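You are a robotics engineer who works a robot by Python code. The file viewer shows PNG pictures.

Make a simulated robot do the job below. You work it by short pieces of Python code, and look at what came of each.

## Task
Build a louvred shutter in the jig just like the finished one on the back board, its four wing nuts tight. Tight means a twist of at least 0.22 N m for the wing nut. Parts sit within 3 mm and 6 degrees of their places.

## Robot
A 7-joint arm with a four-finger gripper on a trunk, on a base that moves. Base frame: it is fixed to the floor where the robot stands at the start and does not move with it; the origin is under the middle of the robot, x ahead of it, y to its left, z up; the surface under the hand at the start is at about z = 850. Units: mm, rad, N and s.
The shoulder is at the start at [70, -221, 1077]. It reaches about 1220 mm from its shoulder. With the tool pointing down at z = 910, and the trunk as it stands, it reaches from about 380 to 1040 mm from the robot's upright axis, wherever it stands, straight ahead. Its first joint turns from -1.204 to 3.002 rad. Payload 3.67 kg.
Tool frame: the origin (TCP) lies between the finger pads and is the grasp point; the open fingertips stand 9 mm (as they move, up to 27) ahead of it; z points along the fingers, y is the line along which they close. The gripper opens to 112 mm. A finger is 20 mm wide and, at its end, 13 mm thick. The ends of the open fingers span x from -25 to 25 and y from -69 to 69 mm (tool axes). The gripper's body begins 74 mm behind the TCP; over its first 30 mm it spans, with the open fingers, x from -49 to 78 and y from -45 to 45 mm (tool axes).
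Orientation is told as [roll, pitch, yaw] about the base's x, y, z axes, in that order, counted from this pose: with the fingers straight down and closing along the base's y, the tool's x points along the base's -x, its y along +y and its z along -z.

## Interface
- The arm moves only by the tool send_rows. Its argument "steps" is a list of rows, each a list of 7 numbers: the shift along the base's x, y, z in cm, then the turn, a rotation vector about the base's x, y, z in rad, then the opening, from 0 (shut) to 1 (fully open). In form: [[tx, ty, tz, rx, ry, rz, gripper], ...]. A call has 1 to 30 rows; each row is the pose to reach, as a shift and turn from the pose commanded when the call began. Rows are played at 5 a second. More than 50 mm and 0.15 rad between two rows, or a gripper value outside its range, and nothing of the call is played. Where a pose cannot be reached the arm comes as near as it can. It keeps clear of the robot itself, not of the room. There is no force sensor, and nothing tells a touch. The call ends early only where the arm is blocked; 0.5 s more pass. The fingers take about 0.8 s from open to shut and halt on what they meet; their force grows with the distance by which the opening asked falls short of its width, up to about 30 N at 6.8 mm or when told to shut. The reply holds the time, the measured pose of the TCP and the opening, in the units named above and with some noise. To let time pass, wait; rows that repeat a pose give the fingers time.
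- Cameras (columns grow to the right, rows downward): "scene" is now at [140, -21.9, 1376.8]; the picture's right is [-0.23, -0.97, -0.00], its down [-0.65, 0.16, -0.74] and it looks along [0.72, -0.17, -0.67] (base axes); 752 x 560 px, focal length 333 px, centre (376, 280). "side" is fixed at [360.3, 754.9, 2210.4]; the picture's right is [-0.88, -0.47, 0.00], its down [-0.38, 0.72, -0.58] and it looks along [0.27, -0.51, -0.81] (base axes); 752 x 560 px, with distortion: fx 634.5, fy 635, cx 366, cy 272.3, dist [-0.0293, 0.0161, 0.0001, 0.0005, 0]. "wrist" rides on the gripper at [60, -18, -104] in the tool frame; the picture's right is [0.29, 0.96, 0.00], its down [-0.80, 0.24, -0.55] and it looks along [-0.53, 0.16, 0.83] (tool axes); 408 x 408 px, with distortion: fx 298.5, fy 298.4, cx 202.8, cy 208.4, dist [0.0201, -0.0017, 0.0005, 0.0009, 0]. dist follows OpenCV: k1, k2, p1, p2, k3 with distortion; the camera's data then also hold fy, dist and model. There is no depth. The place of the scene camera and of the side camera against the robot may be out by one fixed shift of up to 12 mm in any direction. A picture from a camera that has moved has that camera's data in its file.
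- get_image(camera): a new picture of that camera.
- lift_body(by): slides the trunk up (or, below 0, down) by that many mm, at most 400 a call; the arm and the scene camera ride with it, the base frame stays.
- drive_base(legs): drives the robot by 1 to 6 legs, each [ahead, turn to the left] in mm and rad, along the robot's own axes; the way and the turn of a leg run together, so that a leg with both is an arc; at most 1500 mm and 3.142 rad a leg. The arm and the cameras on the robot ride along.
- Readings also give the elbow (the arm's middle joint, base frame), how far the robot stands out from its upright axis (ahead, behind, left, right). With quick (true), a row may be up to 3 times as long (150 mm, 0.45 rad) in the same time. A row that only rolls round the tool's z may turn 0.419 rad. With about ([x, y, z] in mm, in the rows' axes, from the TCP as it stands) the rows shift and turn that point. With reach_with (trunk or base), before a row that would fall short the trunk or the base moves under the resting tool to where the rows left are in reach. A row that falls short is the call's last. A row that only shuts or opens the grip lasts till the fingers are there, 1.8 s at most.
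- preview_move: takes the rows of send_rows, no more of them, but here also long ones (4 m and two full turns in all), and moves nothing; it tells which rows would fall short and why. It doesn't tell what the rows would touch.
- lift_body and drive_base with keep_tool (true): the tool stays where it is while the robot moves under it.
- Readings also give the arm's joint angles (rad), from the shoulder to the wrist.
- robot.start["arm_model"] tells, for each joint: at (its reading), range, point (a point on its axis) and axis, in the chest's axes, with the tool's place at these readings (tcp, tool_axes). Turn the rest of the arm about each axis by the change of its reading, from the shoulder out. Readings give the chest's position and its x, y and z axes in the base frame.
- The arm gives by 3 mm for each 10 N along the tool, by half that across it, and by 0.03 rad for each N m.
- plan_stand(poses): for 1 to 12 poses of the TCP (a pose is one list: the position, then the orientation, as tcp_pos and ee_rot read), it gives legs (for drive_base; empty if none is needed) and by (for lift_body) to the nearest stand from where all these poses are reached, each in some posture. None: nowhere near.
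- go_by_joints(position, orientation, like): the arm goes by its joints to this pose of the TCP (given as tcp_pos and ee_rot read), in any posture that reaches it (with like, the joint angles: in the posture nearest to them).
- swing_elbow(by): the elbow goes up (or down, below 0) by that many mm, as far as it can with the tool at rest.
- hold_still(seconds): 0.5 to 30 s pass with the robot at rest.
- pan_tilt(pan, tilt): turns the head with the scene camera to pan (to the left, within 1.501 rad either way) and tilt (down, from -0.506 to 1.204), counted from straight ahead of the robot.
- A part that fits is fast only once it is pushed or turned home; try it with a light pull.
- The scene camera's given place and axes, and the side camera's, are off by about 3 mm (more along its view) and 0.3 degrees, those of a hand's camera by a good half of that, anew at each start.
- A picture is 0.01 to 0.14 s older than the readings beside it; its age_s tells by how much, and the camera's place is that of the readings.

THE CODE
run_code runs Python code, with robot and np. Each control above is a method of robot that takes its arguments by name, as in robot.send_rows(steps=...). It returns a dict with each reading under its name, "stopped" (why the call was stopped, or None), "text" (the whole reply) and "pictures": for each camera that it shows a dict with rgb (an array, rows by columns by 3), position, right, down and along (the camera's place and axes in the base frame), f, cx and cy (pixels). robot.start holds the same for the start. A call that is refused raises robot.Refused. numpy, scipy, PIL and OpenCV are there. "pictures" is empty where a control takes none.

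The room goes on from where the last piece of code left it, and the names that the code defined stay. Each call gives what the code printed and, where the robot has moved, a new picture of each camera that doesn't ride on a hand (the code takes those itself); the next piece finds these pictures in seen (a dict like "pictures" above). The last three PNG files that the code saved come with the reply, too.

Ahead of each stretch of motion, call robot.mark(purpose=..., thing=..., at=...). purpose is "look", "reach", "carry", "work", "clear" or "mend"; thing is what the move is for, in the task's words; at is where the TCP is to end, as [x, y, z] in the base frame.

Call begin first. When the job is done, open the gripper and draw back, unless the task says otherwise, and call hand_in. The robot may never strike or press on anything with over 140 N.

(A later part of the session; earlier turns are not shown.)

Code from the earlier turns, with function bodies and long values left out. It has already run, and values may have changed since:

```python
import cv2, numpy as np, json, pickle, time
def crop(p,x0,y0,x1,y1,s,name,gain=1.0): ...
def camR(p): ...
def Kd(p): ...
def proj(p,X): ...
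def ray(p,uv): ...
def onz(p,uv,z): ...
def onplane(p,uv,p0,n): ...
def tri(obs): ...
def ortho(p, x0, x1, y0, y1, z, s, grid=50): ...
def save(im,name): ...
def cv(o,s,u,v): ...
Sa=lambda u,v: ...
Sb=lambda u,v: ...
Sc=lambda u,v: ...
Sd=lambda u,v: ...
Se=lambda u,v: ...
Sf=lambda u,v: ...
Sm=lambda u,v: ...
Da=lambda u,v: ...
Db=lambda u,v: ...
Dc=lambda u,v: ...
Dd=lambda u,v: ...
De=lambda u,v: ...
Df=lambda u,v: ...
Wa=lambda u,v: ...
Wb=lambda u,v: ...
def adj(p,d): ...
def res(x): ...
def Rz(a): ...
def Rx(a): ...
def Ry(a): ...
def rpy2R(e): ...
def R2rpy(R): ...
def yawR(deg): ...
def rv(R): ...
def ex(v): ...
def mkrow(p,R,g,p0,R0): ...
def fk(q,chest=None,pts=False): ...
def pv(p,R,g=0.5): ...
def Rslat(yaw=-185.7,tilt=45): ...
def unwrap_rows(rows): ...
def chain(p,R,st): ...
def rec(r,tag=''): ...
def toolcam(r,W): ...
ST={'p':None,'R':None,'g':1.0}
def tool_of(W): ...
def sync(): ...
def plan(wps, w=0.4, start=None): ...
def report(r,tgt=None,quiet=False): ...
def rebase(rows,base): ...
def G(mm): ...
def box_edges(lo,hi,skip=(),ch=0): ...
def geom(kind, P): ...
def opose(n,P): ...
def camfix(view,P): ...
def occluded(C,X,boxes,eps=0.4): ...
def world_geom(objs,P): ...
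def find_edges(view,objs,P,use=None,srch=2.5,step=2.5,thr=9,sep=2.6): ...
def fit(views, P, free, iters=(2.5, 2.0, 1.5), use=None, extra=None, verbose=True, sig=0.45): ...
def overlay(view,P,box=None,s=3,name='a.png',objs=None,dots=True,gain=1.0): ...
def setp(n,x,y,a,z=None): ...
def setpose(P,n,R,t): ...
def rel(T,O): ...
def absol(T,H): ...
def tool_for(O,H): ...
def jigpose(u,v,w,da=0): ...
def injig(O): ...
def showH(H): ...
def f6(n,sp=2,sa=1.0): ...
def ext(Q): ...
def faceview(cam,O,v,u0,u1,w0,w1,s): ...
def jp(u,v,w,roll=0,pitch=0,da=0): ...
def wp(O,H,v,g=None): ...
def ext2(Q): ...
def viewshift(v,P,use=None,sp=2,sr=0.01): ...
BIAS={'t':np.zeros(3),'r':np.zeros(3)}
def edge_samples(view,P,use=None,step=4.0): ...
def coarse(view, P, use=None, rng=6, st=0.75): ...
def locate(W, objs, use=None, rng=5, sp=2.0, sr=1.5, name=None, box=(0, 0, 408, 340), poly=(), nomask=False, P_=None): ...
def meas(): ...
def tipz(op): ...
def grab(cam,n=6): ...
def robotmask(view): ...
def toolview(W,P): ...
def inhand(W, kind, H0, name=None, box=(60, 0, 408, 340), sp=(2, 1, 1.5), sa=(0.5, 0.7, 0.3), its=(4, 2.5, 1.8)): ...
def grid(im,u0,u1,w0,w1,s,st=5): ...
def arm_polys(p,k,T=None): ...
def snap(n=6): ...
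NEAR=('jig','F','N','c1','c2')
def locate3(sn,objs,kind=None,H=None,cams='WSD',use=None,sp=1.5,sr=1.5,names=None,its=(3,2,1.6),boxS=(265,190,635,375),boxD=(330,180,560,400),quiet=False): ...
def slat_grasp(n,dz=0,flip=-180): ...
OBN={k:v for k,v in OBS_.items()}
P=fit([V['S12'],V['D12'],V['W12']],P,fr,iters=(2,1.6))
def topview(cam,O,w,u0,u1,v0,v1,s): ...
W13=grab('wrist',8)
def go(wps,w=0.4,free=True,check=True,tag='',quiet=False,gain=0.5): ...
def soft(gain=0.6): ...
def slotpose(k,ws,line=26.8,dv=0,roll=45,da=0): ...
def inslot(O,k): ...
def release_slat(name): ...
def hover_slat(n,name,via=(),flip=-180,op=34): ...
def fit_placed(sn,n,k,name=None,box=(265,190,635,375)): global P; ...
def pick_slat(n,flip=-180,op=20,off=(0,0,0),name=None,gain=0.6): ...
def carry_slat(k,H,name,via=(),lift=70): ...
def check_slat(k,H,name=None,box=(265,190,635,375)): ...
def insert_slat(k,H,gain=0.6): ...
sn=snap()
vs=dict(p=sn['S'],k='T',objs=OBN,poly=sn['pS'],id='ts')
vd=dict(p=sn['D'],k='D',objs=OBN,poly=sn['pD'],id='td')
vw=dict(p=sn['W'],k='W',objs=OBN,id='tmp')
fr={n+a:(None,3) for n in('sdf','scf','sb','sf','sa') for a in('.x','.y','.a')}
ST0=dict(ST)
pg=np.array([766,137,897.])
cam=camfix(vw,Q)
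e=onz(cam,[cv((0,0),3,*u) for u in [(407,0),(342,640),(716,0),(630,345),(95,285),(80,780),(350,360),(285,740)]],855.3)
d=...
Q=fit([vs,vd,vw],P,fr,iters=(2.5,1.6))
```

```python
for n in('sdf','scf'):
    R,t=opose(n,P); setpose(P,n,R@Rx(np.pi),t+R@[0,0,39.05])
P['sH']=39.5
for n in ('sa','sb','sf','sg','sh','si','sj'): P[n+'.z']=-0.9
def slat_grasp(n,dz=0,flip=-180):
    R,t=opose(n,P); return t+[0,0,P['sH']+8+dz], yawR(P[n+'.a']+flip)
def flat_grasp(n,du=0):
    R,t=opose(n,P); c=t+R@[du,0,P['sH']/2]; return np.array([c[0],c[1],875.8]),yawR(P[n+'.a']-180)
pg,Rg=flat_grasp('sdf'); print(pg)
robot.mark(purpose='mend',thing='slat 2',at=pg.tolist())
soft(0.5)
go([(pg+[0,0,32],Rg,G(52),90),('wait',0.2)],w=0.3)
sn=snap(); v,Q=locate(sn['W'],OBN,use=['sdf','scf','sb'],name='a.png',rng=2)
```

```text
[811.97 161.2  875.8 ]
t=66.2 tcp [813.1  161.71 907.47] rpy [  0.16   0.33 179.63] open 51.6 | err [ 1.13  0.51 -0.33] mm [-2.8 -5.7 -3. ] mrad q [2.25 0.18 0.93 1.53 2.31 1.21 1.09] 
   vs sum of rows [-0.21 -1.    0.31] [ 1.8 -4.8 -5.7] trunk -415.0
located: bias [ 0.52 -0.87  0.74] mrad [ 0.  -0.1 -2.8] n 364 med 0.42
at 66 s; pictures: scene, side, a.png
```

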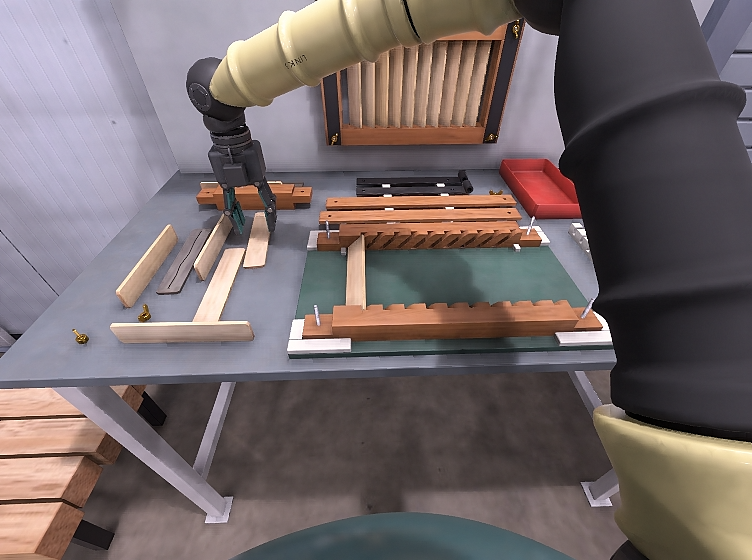

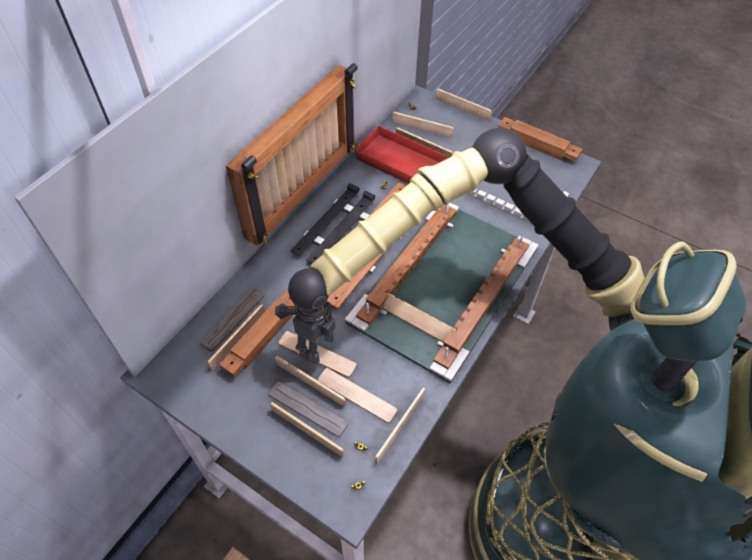

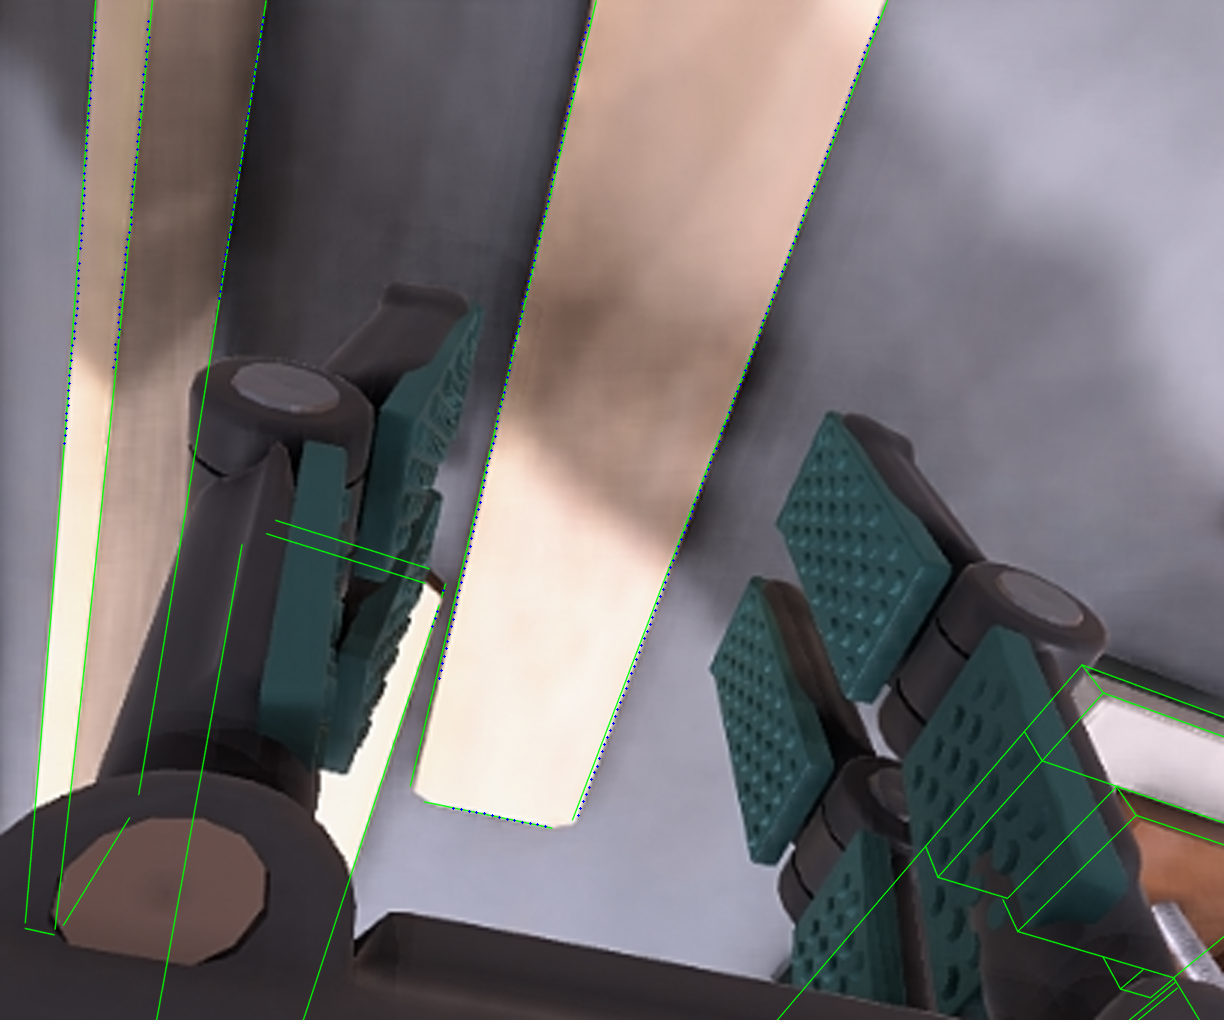

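```python
lib15 = r'''
def refine(sn,n,others,name=None,sp=2.0,sa=1.5):
    # refit the part n together with the hand's true pose
    Q=dict(P); W=sn['W']; p,R=tool_of(W); us=[n]+list(others)
    vw=dict(p=W,k='W',objs=OBN,id='tmp',use=us); vs=dict(p=sn['S'],k='T',objs=OBN,id='ts',poly=sn['pS'],use=us); vd=dict(p=sn['D'],k='D',objs=OBN,id='td',poly=sn['pD'],use=us)
    fr={n+'.x':(None,sp),n+'.y':(None,sp),n+'.a':(None,sa)}
    for i in range(6):
        Q['tmp_%d'%i]=(R.T@BIAS['t'])[i] if i<3 else 0; fr['tmp_%d'%i]=(None,1.0) if i<3 else (0,1.2)
        for k in('ts','td'): Q[k+'_%d'%i]=0; fr[k+'_%d'%i]=(0,0.4)
    Q=fit([vw,vs,vd],Q,fr,iters=(3,2,1.6),verbose=False)
    print(n,'moved by',[round(Q[n+a]-P[n+a],2) for a in('.x','.y','.a')],end=' ')
    for a in('.x','.y','.a'): P[n+a]=Q[n+a]
    c0=camfix(dict(p=W,k='W'),Q); c1=camfix(vw,Q); dR=camR(c1).T@camR(c0)
    BIAS['t']=c1['position']+dR@(p-c0['position'])-p; BIAS['r']=rv(dR); print('bias',np.round(BIAS['t'],2),np.round(BIAS['r']*1000,1))
    if name: overlay(vw,Q,(0,0,408,340),3,name)
'''
open('lib15.py','w').write(lib15); exec(lib15)
refine(sn,'sdf',['sb','jig','F','rl'])
pg,Rg=flat_grasp('sdf'); soft(0.5)
go([(pg+[0,0,10],Rg,None,50),(pg,Rg,None,20),('wait',0.2)],w=0.3)
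sn=snap(); v,Q=locate(sn['W'],OBN,use=['sdf','sb'],name='a.png',rng=0); showH(rel(meas()[:2],opose('sdf',P)))
crop(sn['S'],190,170,310,290,8,'b.png')
```

```text
sdf moved by [np.float64(-0.03), np.float64(0.03), np.float64(0.57)] bias [ 0.27 -0.74  0.3 ] [ 0.   0.1 -0.6]
t=67.9 tcp [812.64 161.02 876.79] rpy [   0.09   -0.25 -179.39] open 51.6 | err [ 0.51 -0.21  0.99] mm [-1.6  4.3  4.2] mrad q [2.22 0.18 0.92 1.54 2.29 1.18 1.09] 
   vs sum of rows [ 0.31 -0.75  1.5 ] [1.1 2.6 0.8] trunk -415.0
located: bias [ 0.65 -0.67  0.6 ] mrad [ 0.  -0.2 -1.3] n 357 med 0.1
in hand: t [ -0.72 -19.94  24.75] rot [-89.91   0.23   0.2 ]
at 68 s; pictures: scene, side, a.png, b.png
```

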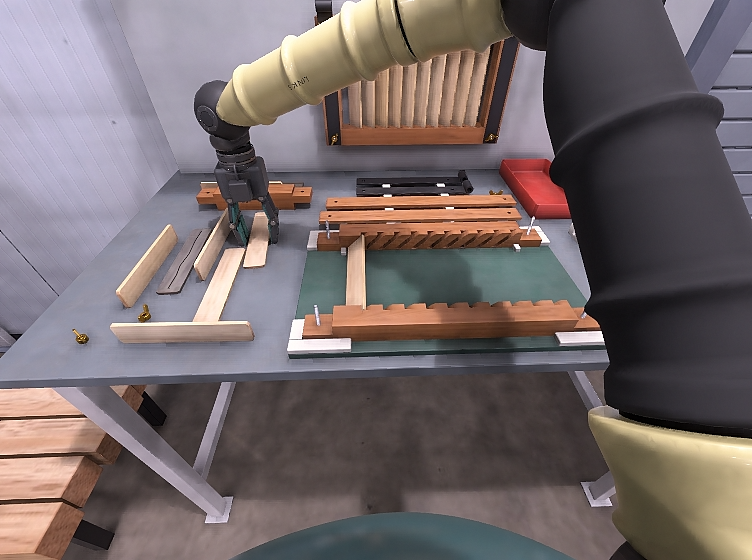

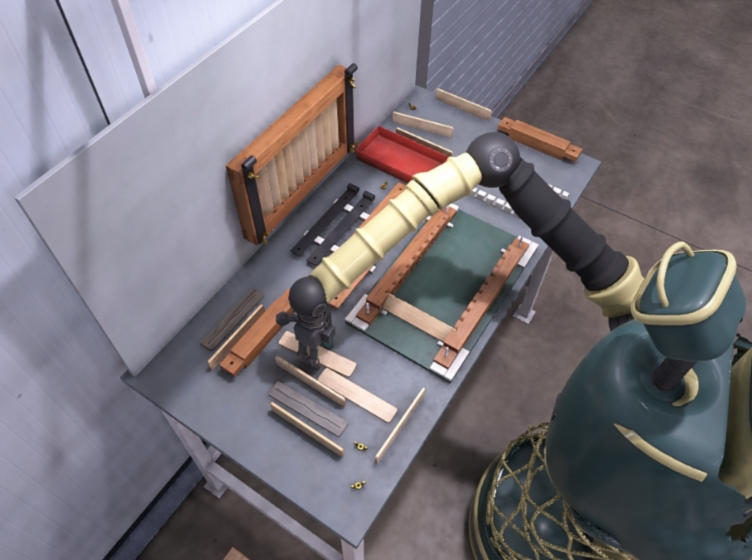

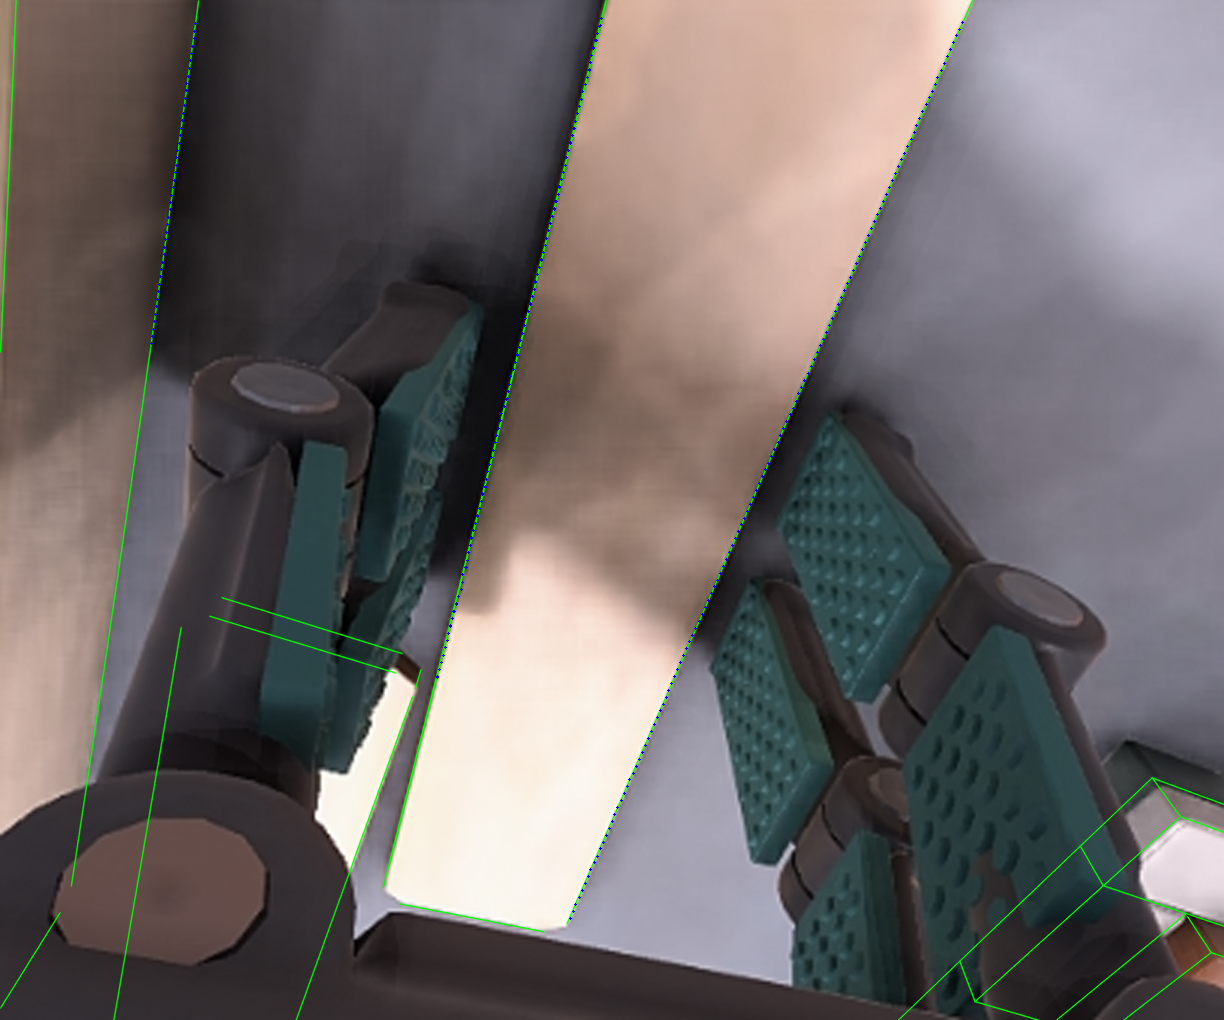

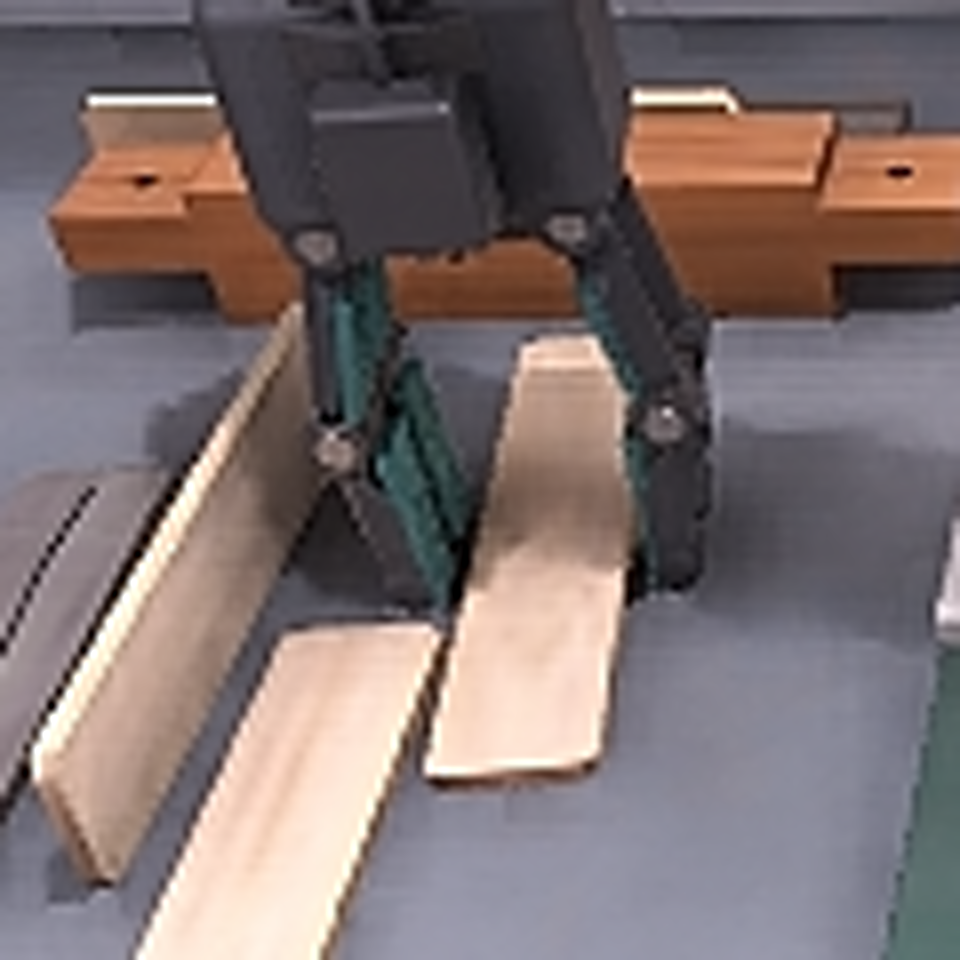

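```python
q=toolview(sn['W'],P)
print(onplane(q,[cv((0,0),3,*u) for u in [(835,413),(778,522),(755,578),(711,668)]],[0,25.8,0],[0,1,0]))
print(onplane(q,[cv((0,0),3,*u) for u in [(483,308),(835,413)]],[25,0,0],[1,0,0]))
q=toolview(W13,P); print(onplane(q,[cv((60,0),3,*u) for u in [(460,355),(522,371)]],[25,0,0],[1,0,0]))
```

```text
[[ 25.64  25.8   21.71]
 [  5.95  25.8   24.44]
 [ -4.05  25.8   23.26]
 [-24.05  25.8   24.53]]
[[ 25.   -25.77  22.66]
 [ 25.    26.62  24.02]]
[[25.   -3.37 23.27]
 [25.    6.01 24.71]]
at 68 s; pictures: none, as the robot has not moved
```

```python
lib16 = r'''
def grip(mm,n=1,quiet=False):
    r=rec(robot.send_rows(steps=[[0,0,0,0,0,0,float(np.clip(G(m),0,1))] for m in np.atleast_1d(mm)]*n),'grip'); ST['g']=float(np.clip(G(np.atleast_1d(mm)[-1]),0,1)); ST['r']=r
    report(r,None,quiet); return r
'''
open('lib16.py','w').write(lib16); exec(lib16)
go([(ST['p']+[0,0,-3.0],None,None,15)],w=0.2)
v,Q=locate(grab('wrist',6),OBN,use=['sdf','sb'],rng=0); showH(rel(meas()[:2],opose('sdf',P)))
H0=rel(meas()[:2],opose('sdf',P))
grip(30)
W=grab('wrist',8); H=inhand(W,'slat',H0,'a.png',sp=(1,1,0.7),sa=(0.7,0.3,0.5))
```

```text
t=68.5 tcp [811.91 160.81 876.14] rpy [   0.04   -0.11 -179.55] open 51.6 | err [-0.23 -0.42  3.34] mm [-0.7  1.9  1.4] mrad q [2.22 0.18 0.92 1.54 2.28 1.17 1.09] 
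   vs sum of rows [-0.81 -1.03  3.56] [ 2.1  0.4 -1.3] trunk -415.0
located: bias [ 1.54 -0.44  1.28] mrad [ 0.1 -0.1 -0.1] n 356 med 0.1
in hand: t [ -0.56 -19.95  24.49] rot [-89.97   0.11   0.15]
t=69.3 tcp [812.98 161.44 878.99] rpy [   0.02   -0.   -179.54] open 40.1 q [2.22 0.18 0.92 1.54 2.28 1.18 1.09] 
n 204 in hand: t [ -0.56 -19.79  25.16] rot [-89.56   0.08  -0.05]
at 69 s; pictures: scene, side, a.png
```

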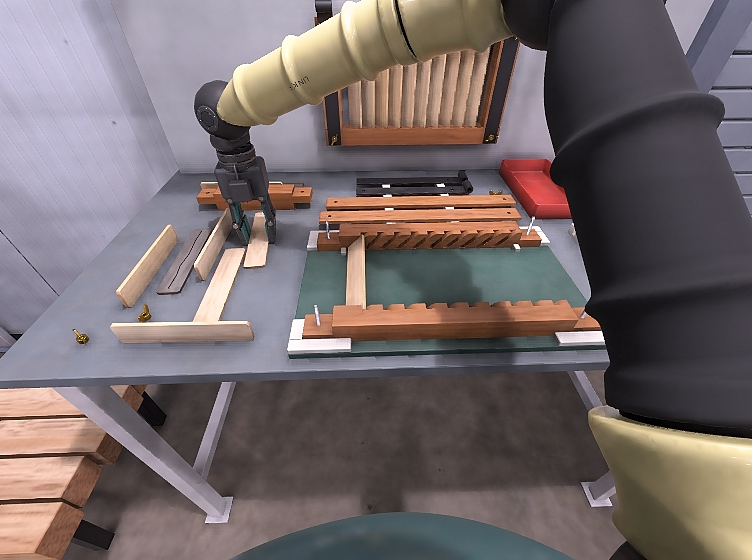

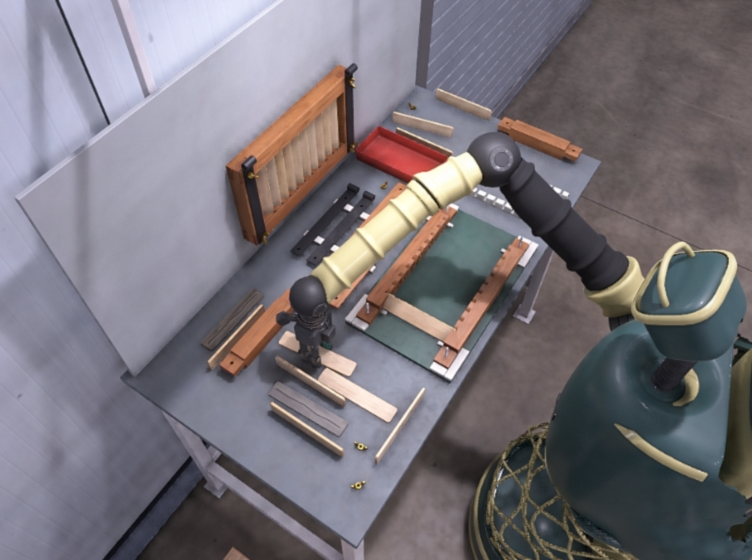

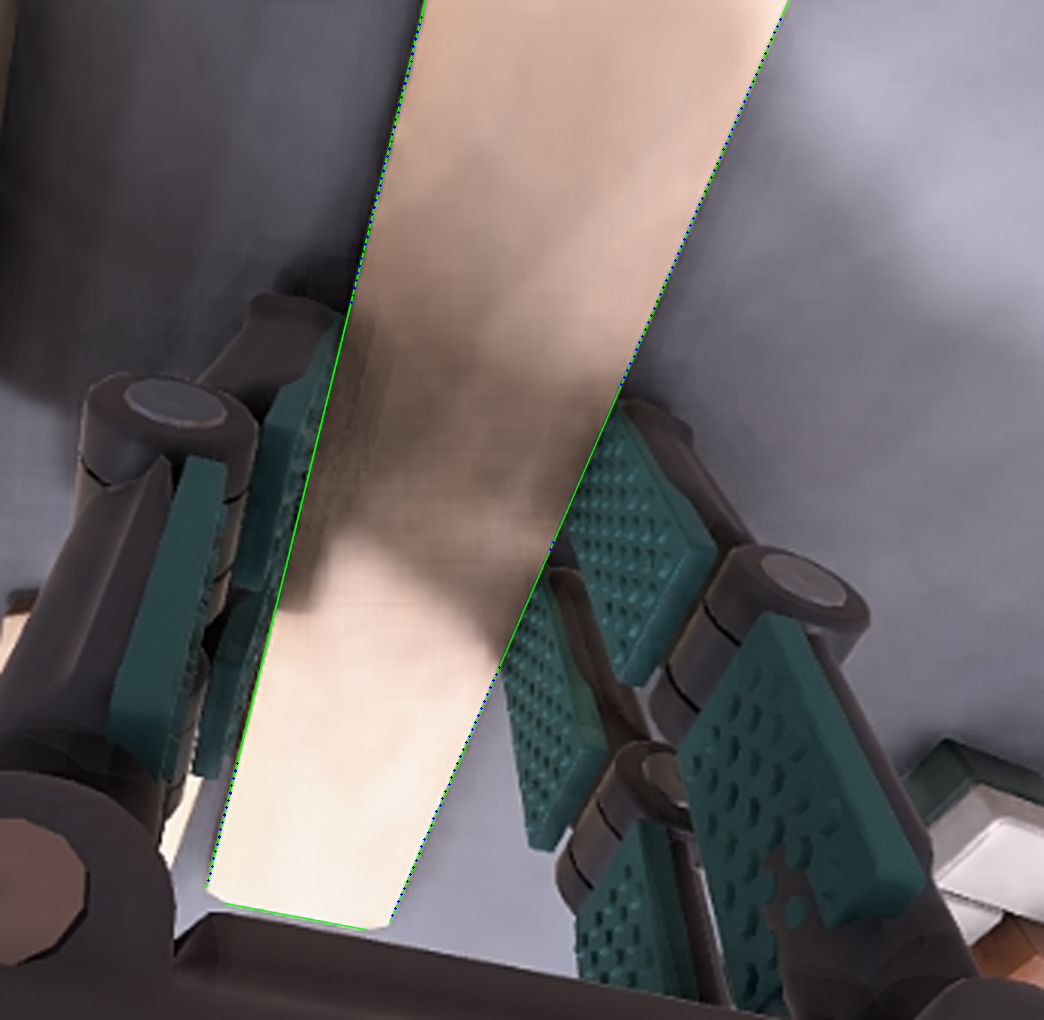

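```python
OBN.pop('sdf'); k=4
robot.mark(purpose='mend',thing='slat 2',at=tool_for(slotpose(k,18),H)[0].tolist())
ST['p']=ST['p']+np.array([0.8,0.3,0.8])
go([(ST['p']+[0,0,25],None,None,60),(ST['p']+[0,0,85],None,None,140),wp(slotpose(k,80,45,roll=55),H,190),wp(slotpose(k,60),H,90),wp(slotpose(k,43),H,60),('wait',0.2)])
sn=snap(); H=inhand(sn['W'],'slat',H,sp=(1,1,0.7),sa=(0.7,0.3,0.5))
Q=locate3(sn,OBN,'slat',H,use=NEAR,names=('a.png','b.png','c.png')); print(inslot(opose('h',Q),k))
```

```text
t=74.1 tcp [ 618.92 -206.3   936.36] rpy [ 45.39  -0.2  174.22] open 40.1 | err [-0.11 -0.12  0.9 ] mm [1.1 2.9 1.8] mrad q [2.66 0.4  0.55 2.2  2.07 1.61 1.25] 
   vs sum of rows [-0.78 -0.67  1.25] [ 3.3 -1.3  0.3] trunk -415.0
n 291 in hand: t [ -0.56 -19.41  25.87] rot [-89.3    0.    -0.02]
located: bias [ 0.51  1.2  -1.32] mrad [-0.2  0.   0. ] n [75, 938, 507] sd [0.31 0.32 0.34 1.17 1.09 1.02]
ws 41.1 line 25.5 (far 25.2 near 25.8) v 1.2 roll 45.3 pitch 0.21 yaw 0.04
at 74 s; pictures: scene, side, a.png, b.png, c.png
```

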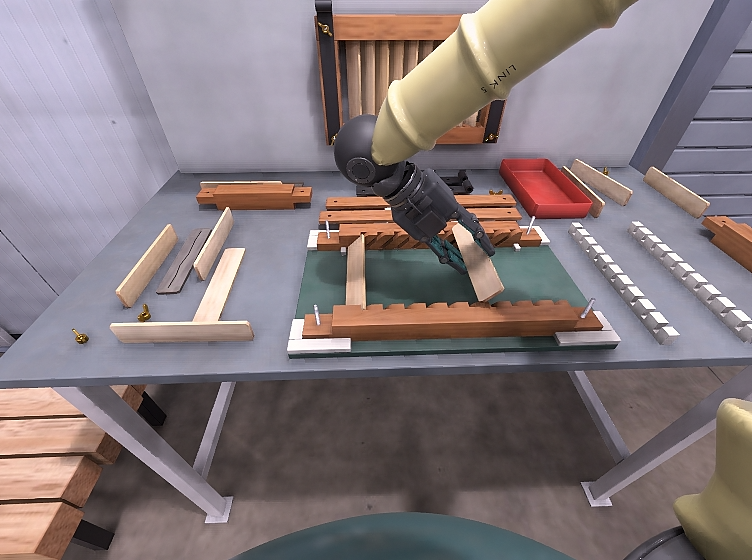

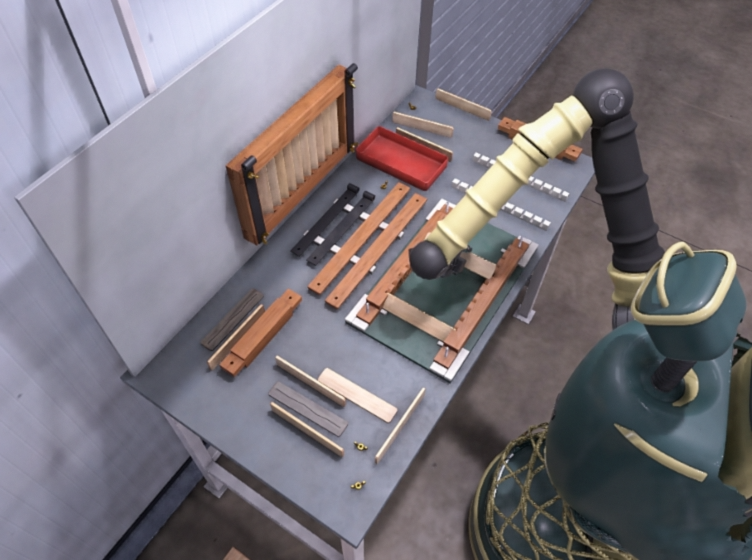

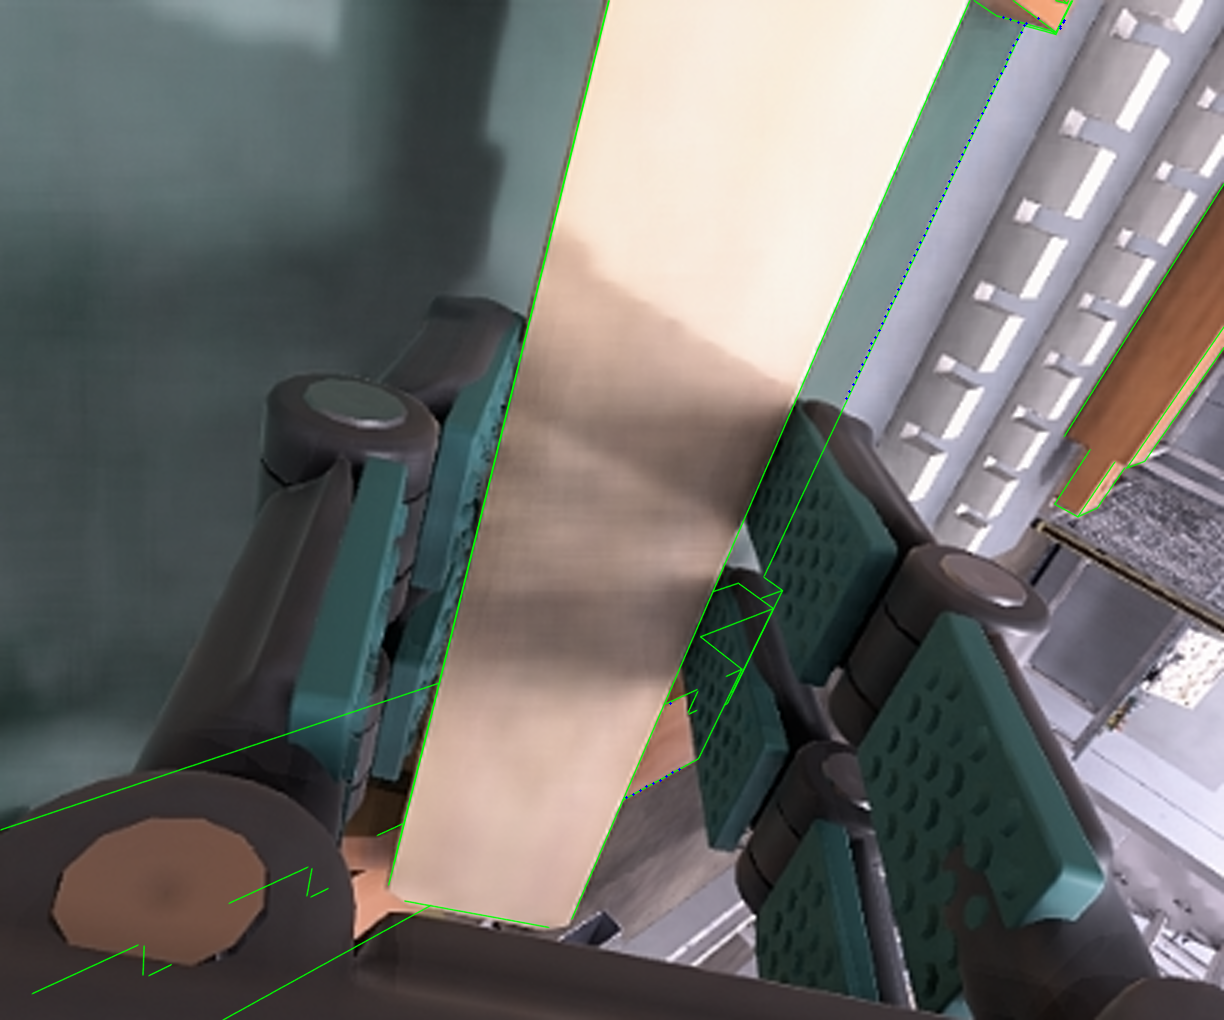

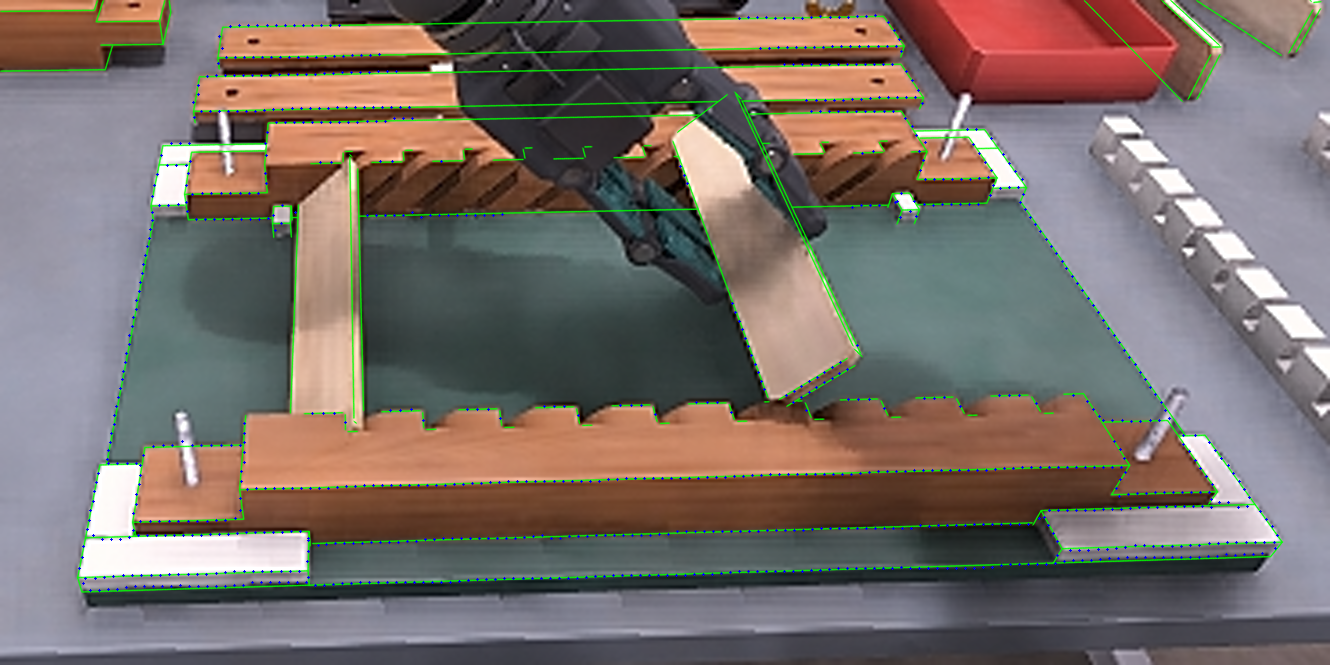

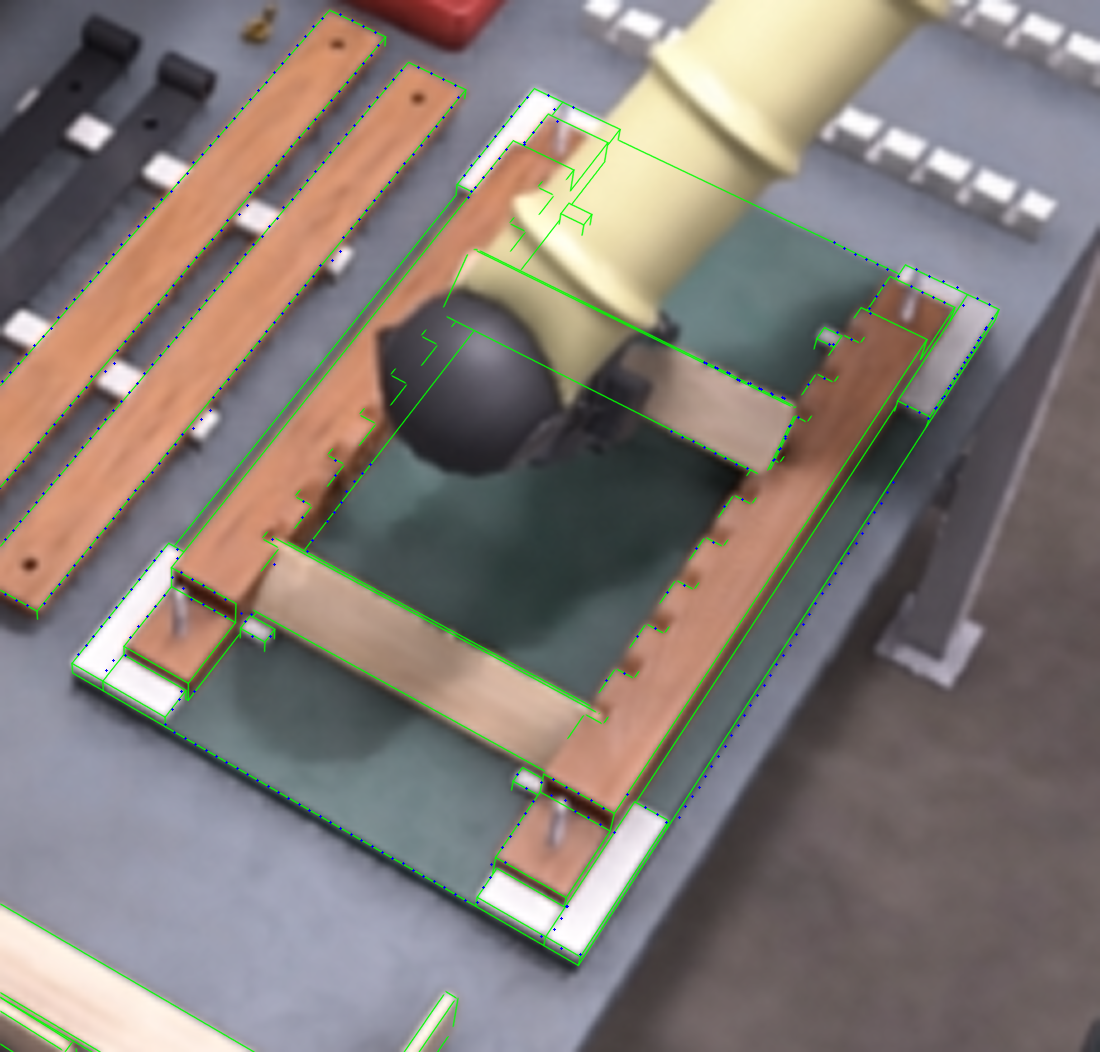

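```python
soft(0.7)
go([wp(slotpose(k,36,27.2),H,30),wp(slotpose(k,18.5,27.2),H,35)],w=0.3)
sn=snap(); _=inhand(sn['W'],'slat',H,sp=(1,1,0.7),sa=(0.7,0.3,0.5))
Q=locate3(sn,OBN,'slat',H,use=NEAR,names=(None,'b.png',None),boxS=(340,170,570,350)); print(inslot(opose('h',Q),k))
```

```text
t=75.8 tcp [ 621.64 -179.83  910.11] rpy [ 45.45  -0.39 174.19] open 40.1 | err [ 0.04  0.65 -1.05] mm [ 5.1  6.5 -0. ] mrad q [2.61 0.35 0.57 2.18 2.08 1.57 1.3 ] 
   vs sum of rows [-0.4  -0.47  0.7 ] [ 8.2  4.2 -0.3] trunk -415.0
n 264 in hand: t [ -0.56 -19.46  25.79] rot [-89.42   0.08  -0.07]
located: bias [ 1.47  0.74 -1.21] mrad [-1.2 -0.3  0.3] n [142, 913, 491] sd [0.28 0.26 0.25 1.01 0.99 0.76]
ws 17.5 line 26.6 (far 26.1 near 27.2) v -0.9 roll 45.2 pitch 0.37 yaw 0.02
at 76 s; pictures: scene, side, b.png
```

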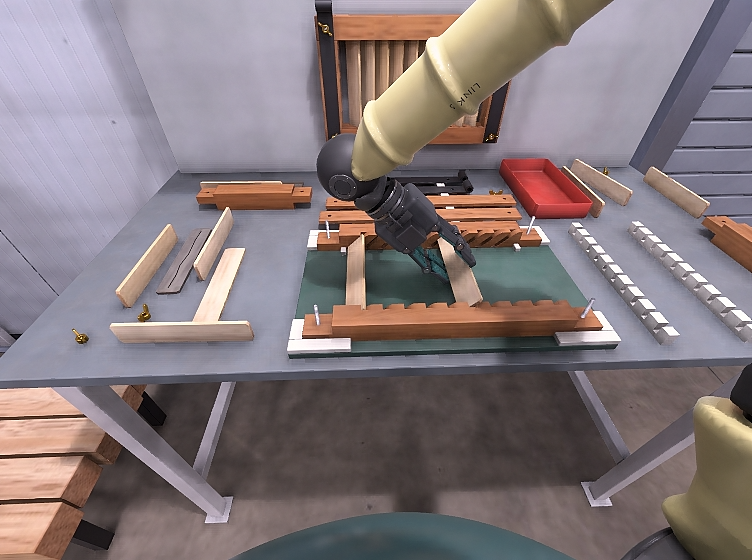

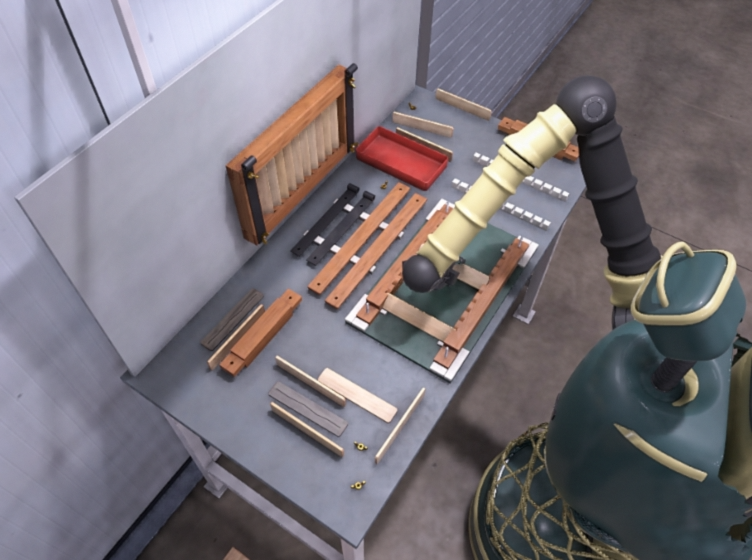

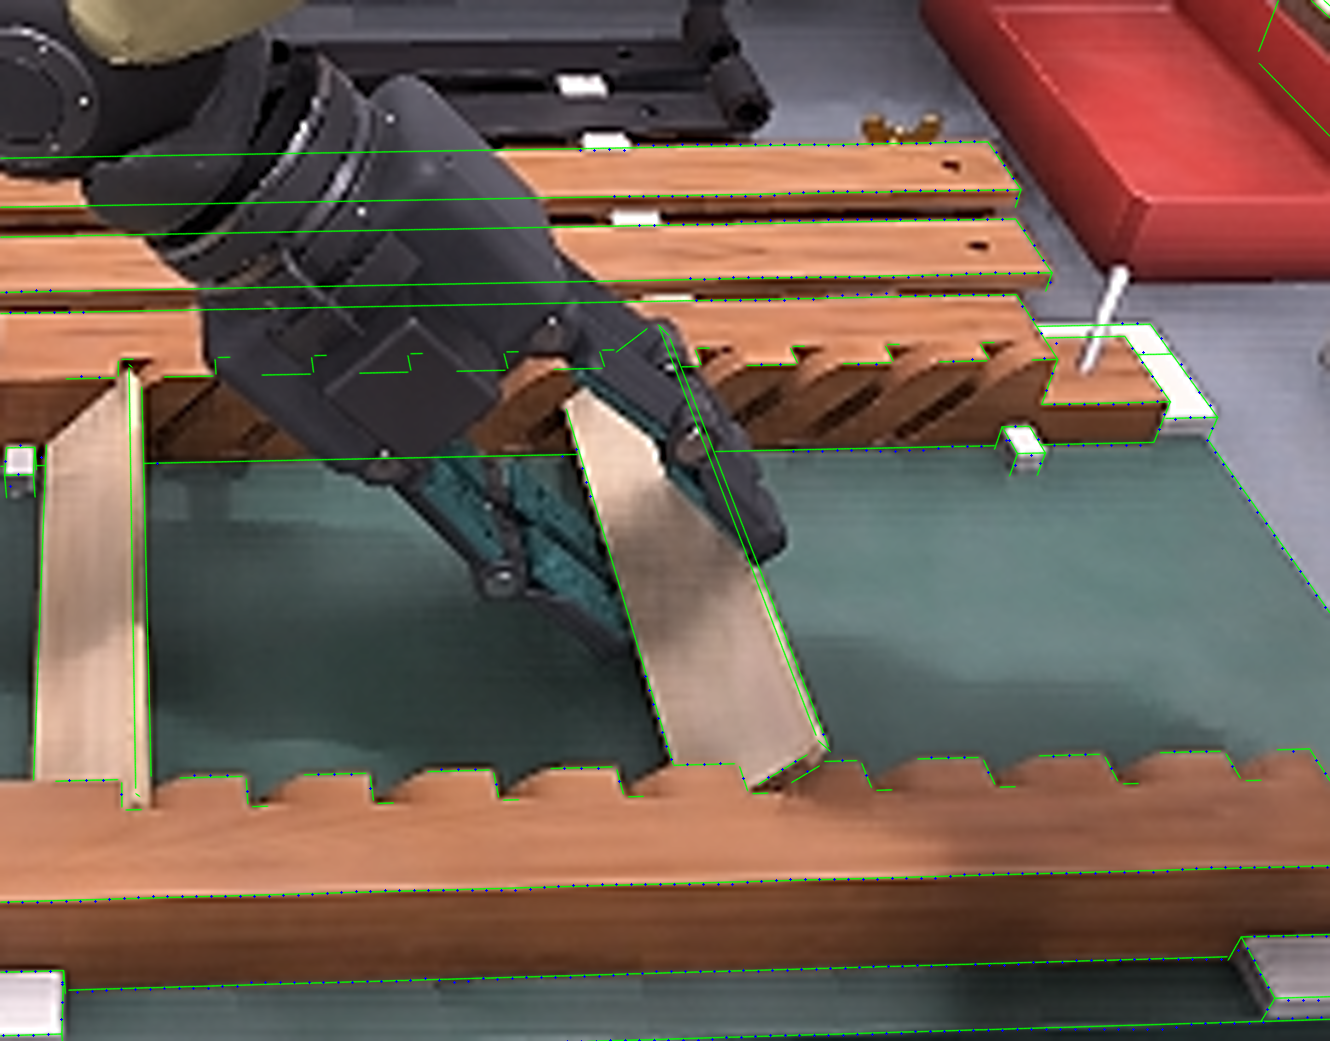

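```python
HSTD=(np.diag([1.,-1,-1]),np.array([0,0,47.5]))
def turn_over(k):
    grip(46,quiet=True)
    back=ST['p']-ST['R'][:,2]*35
    mid=jp(P['slU']+(k-4.5)*P['slP']-10,0,11.3+112)[1]
    ph,Rh=tool_for(slotpose(k,42),HSTD)
    go([(back,None,None,70),(mid,yawR(P['jig.a']-270),G(34),150),(ph-Rh[:,2]*10,Rh,G(22),150),(ph,Rh,None,60),('wait',0.2)])
turn_over(k)
sn=snap(); fit_placed(sn,'tmp4',4,'b.png',(340,150,600,350))
overlay(dict(p=sn['W'],k='W',objs=OBN),P,(0,0,408,340),3,'a.png')
```

```text
t=81.0 tcp [ 615.62 -245.94  936.49] rpy [-45.22   0.14 174.32] open 22.6 | err [ 0.87 -3.37  0.19] mm [ 3.5 -2.8  2. ] mrad q [2.59 1.53 0.82 2.24 2.26 1.13 0.85] 
   vs sum of rows [-0.53 -4.03  1.84] [ 7.8 -2.6 -0.2] trunk -415.0
tmp4 lies at ws 5.8 line 29.3 (far 29.4 near 29.3) v -0.2 roll 45.5 pitch 0.05 yaw 0.06 | cam [ 0.02 -0.03  0.03 -0.16  0.05  0.02]
at 81 s; pictures: scene, side, b.png, a.png
```

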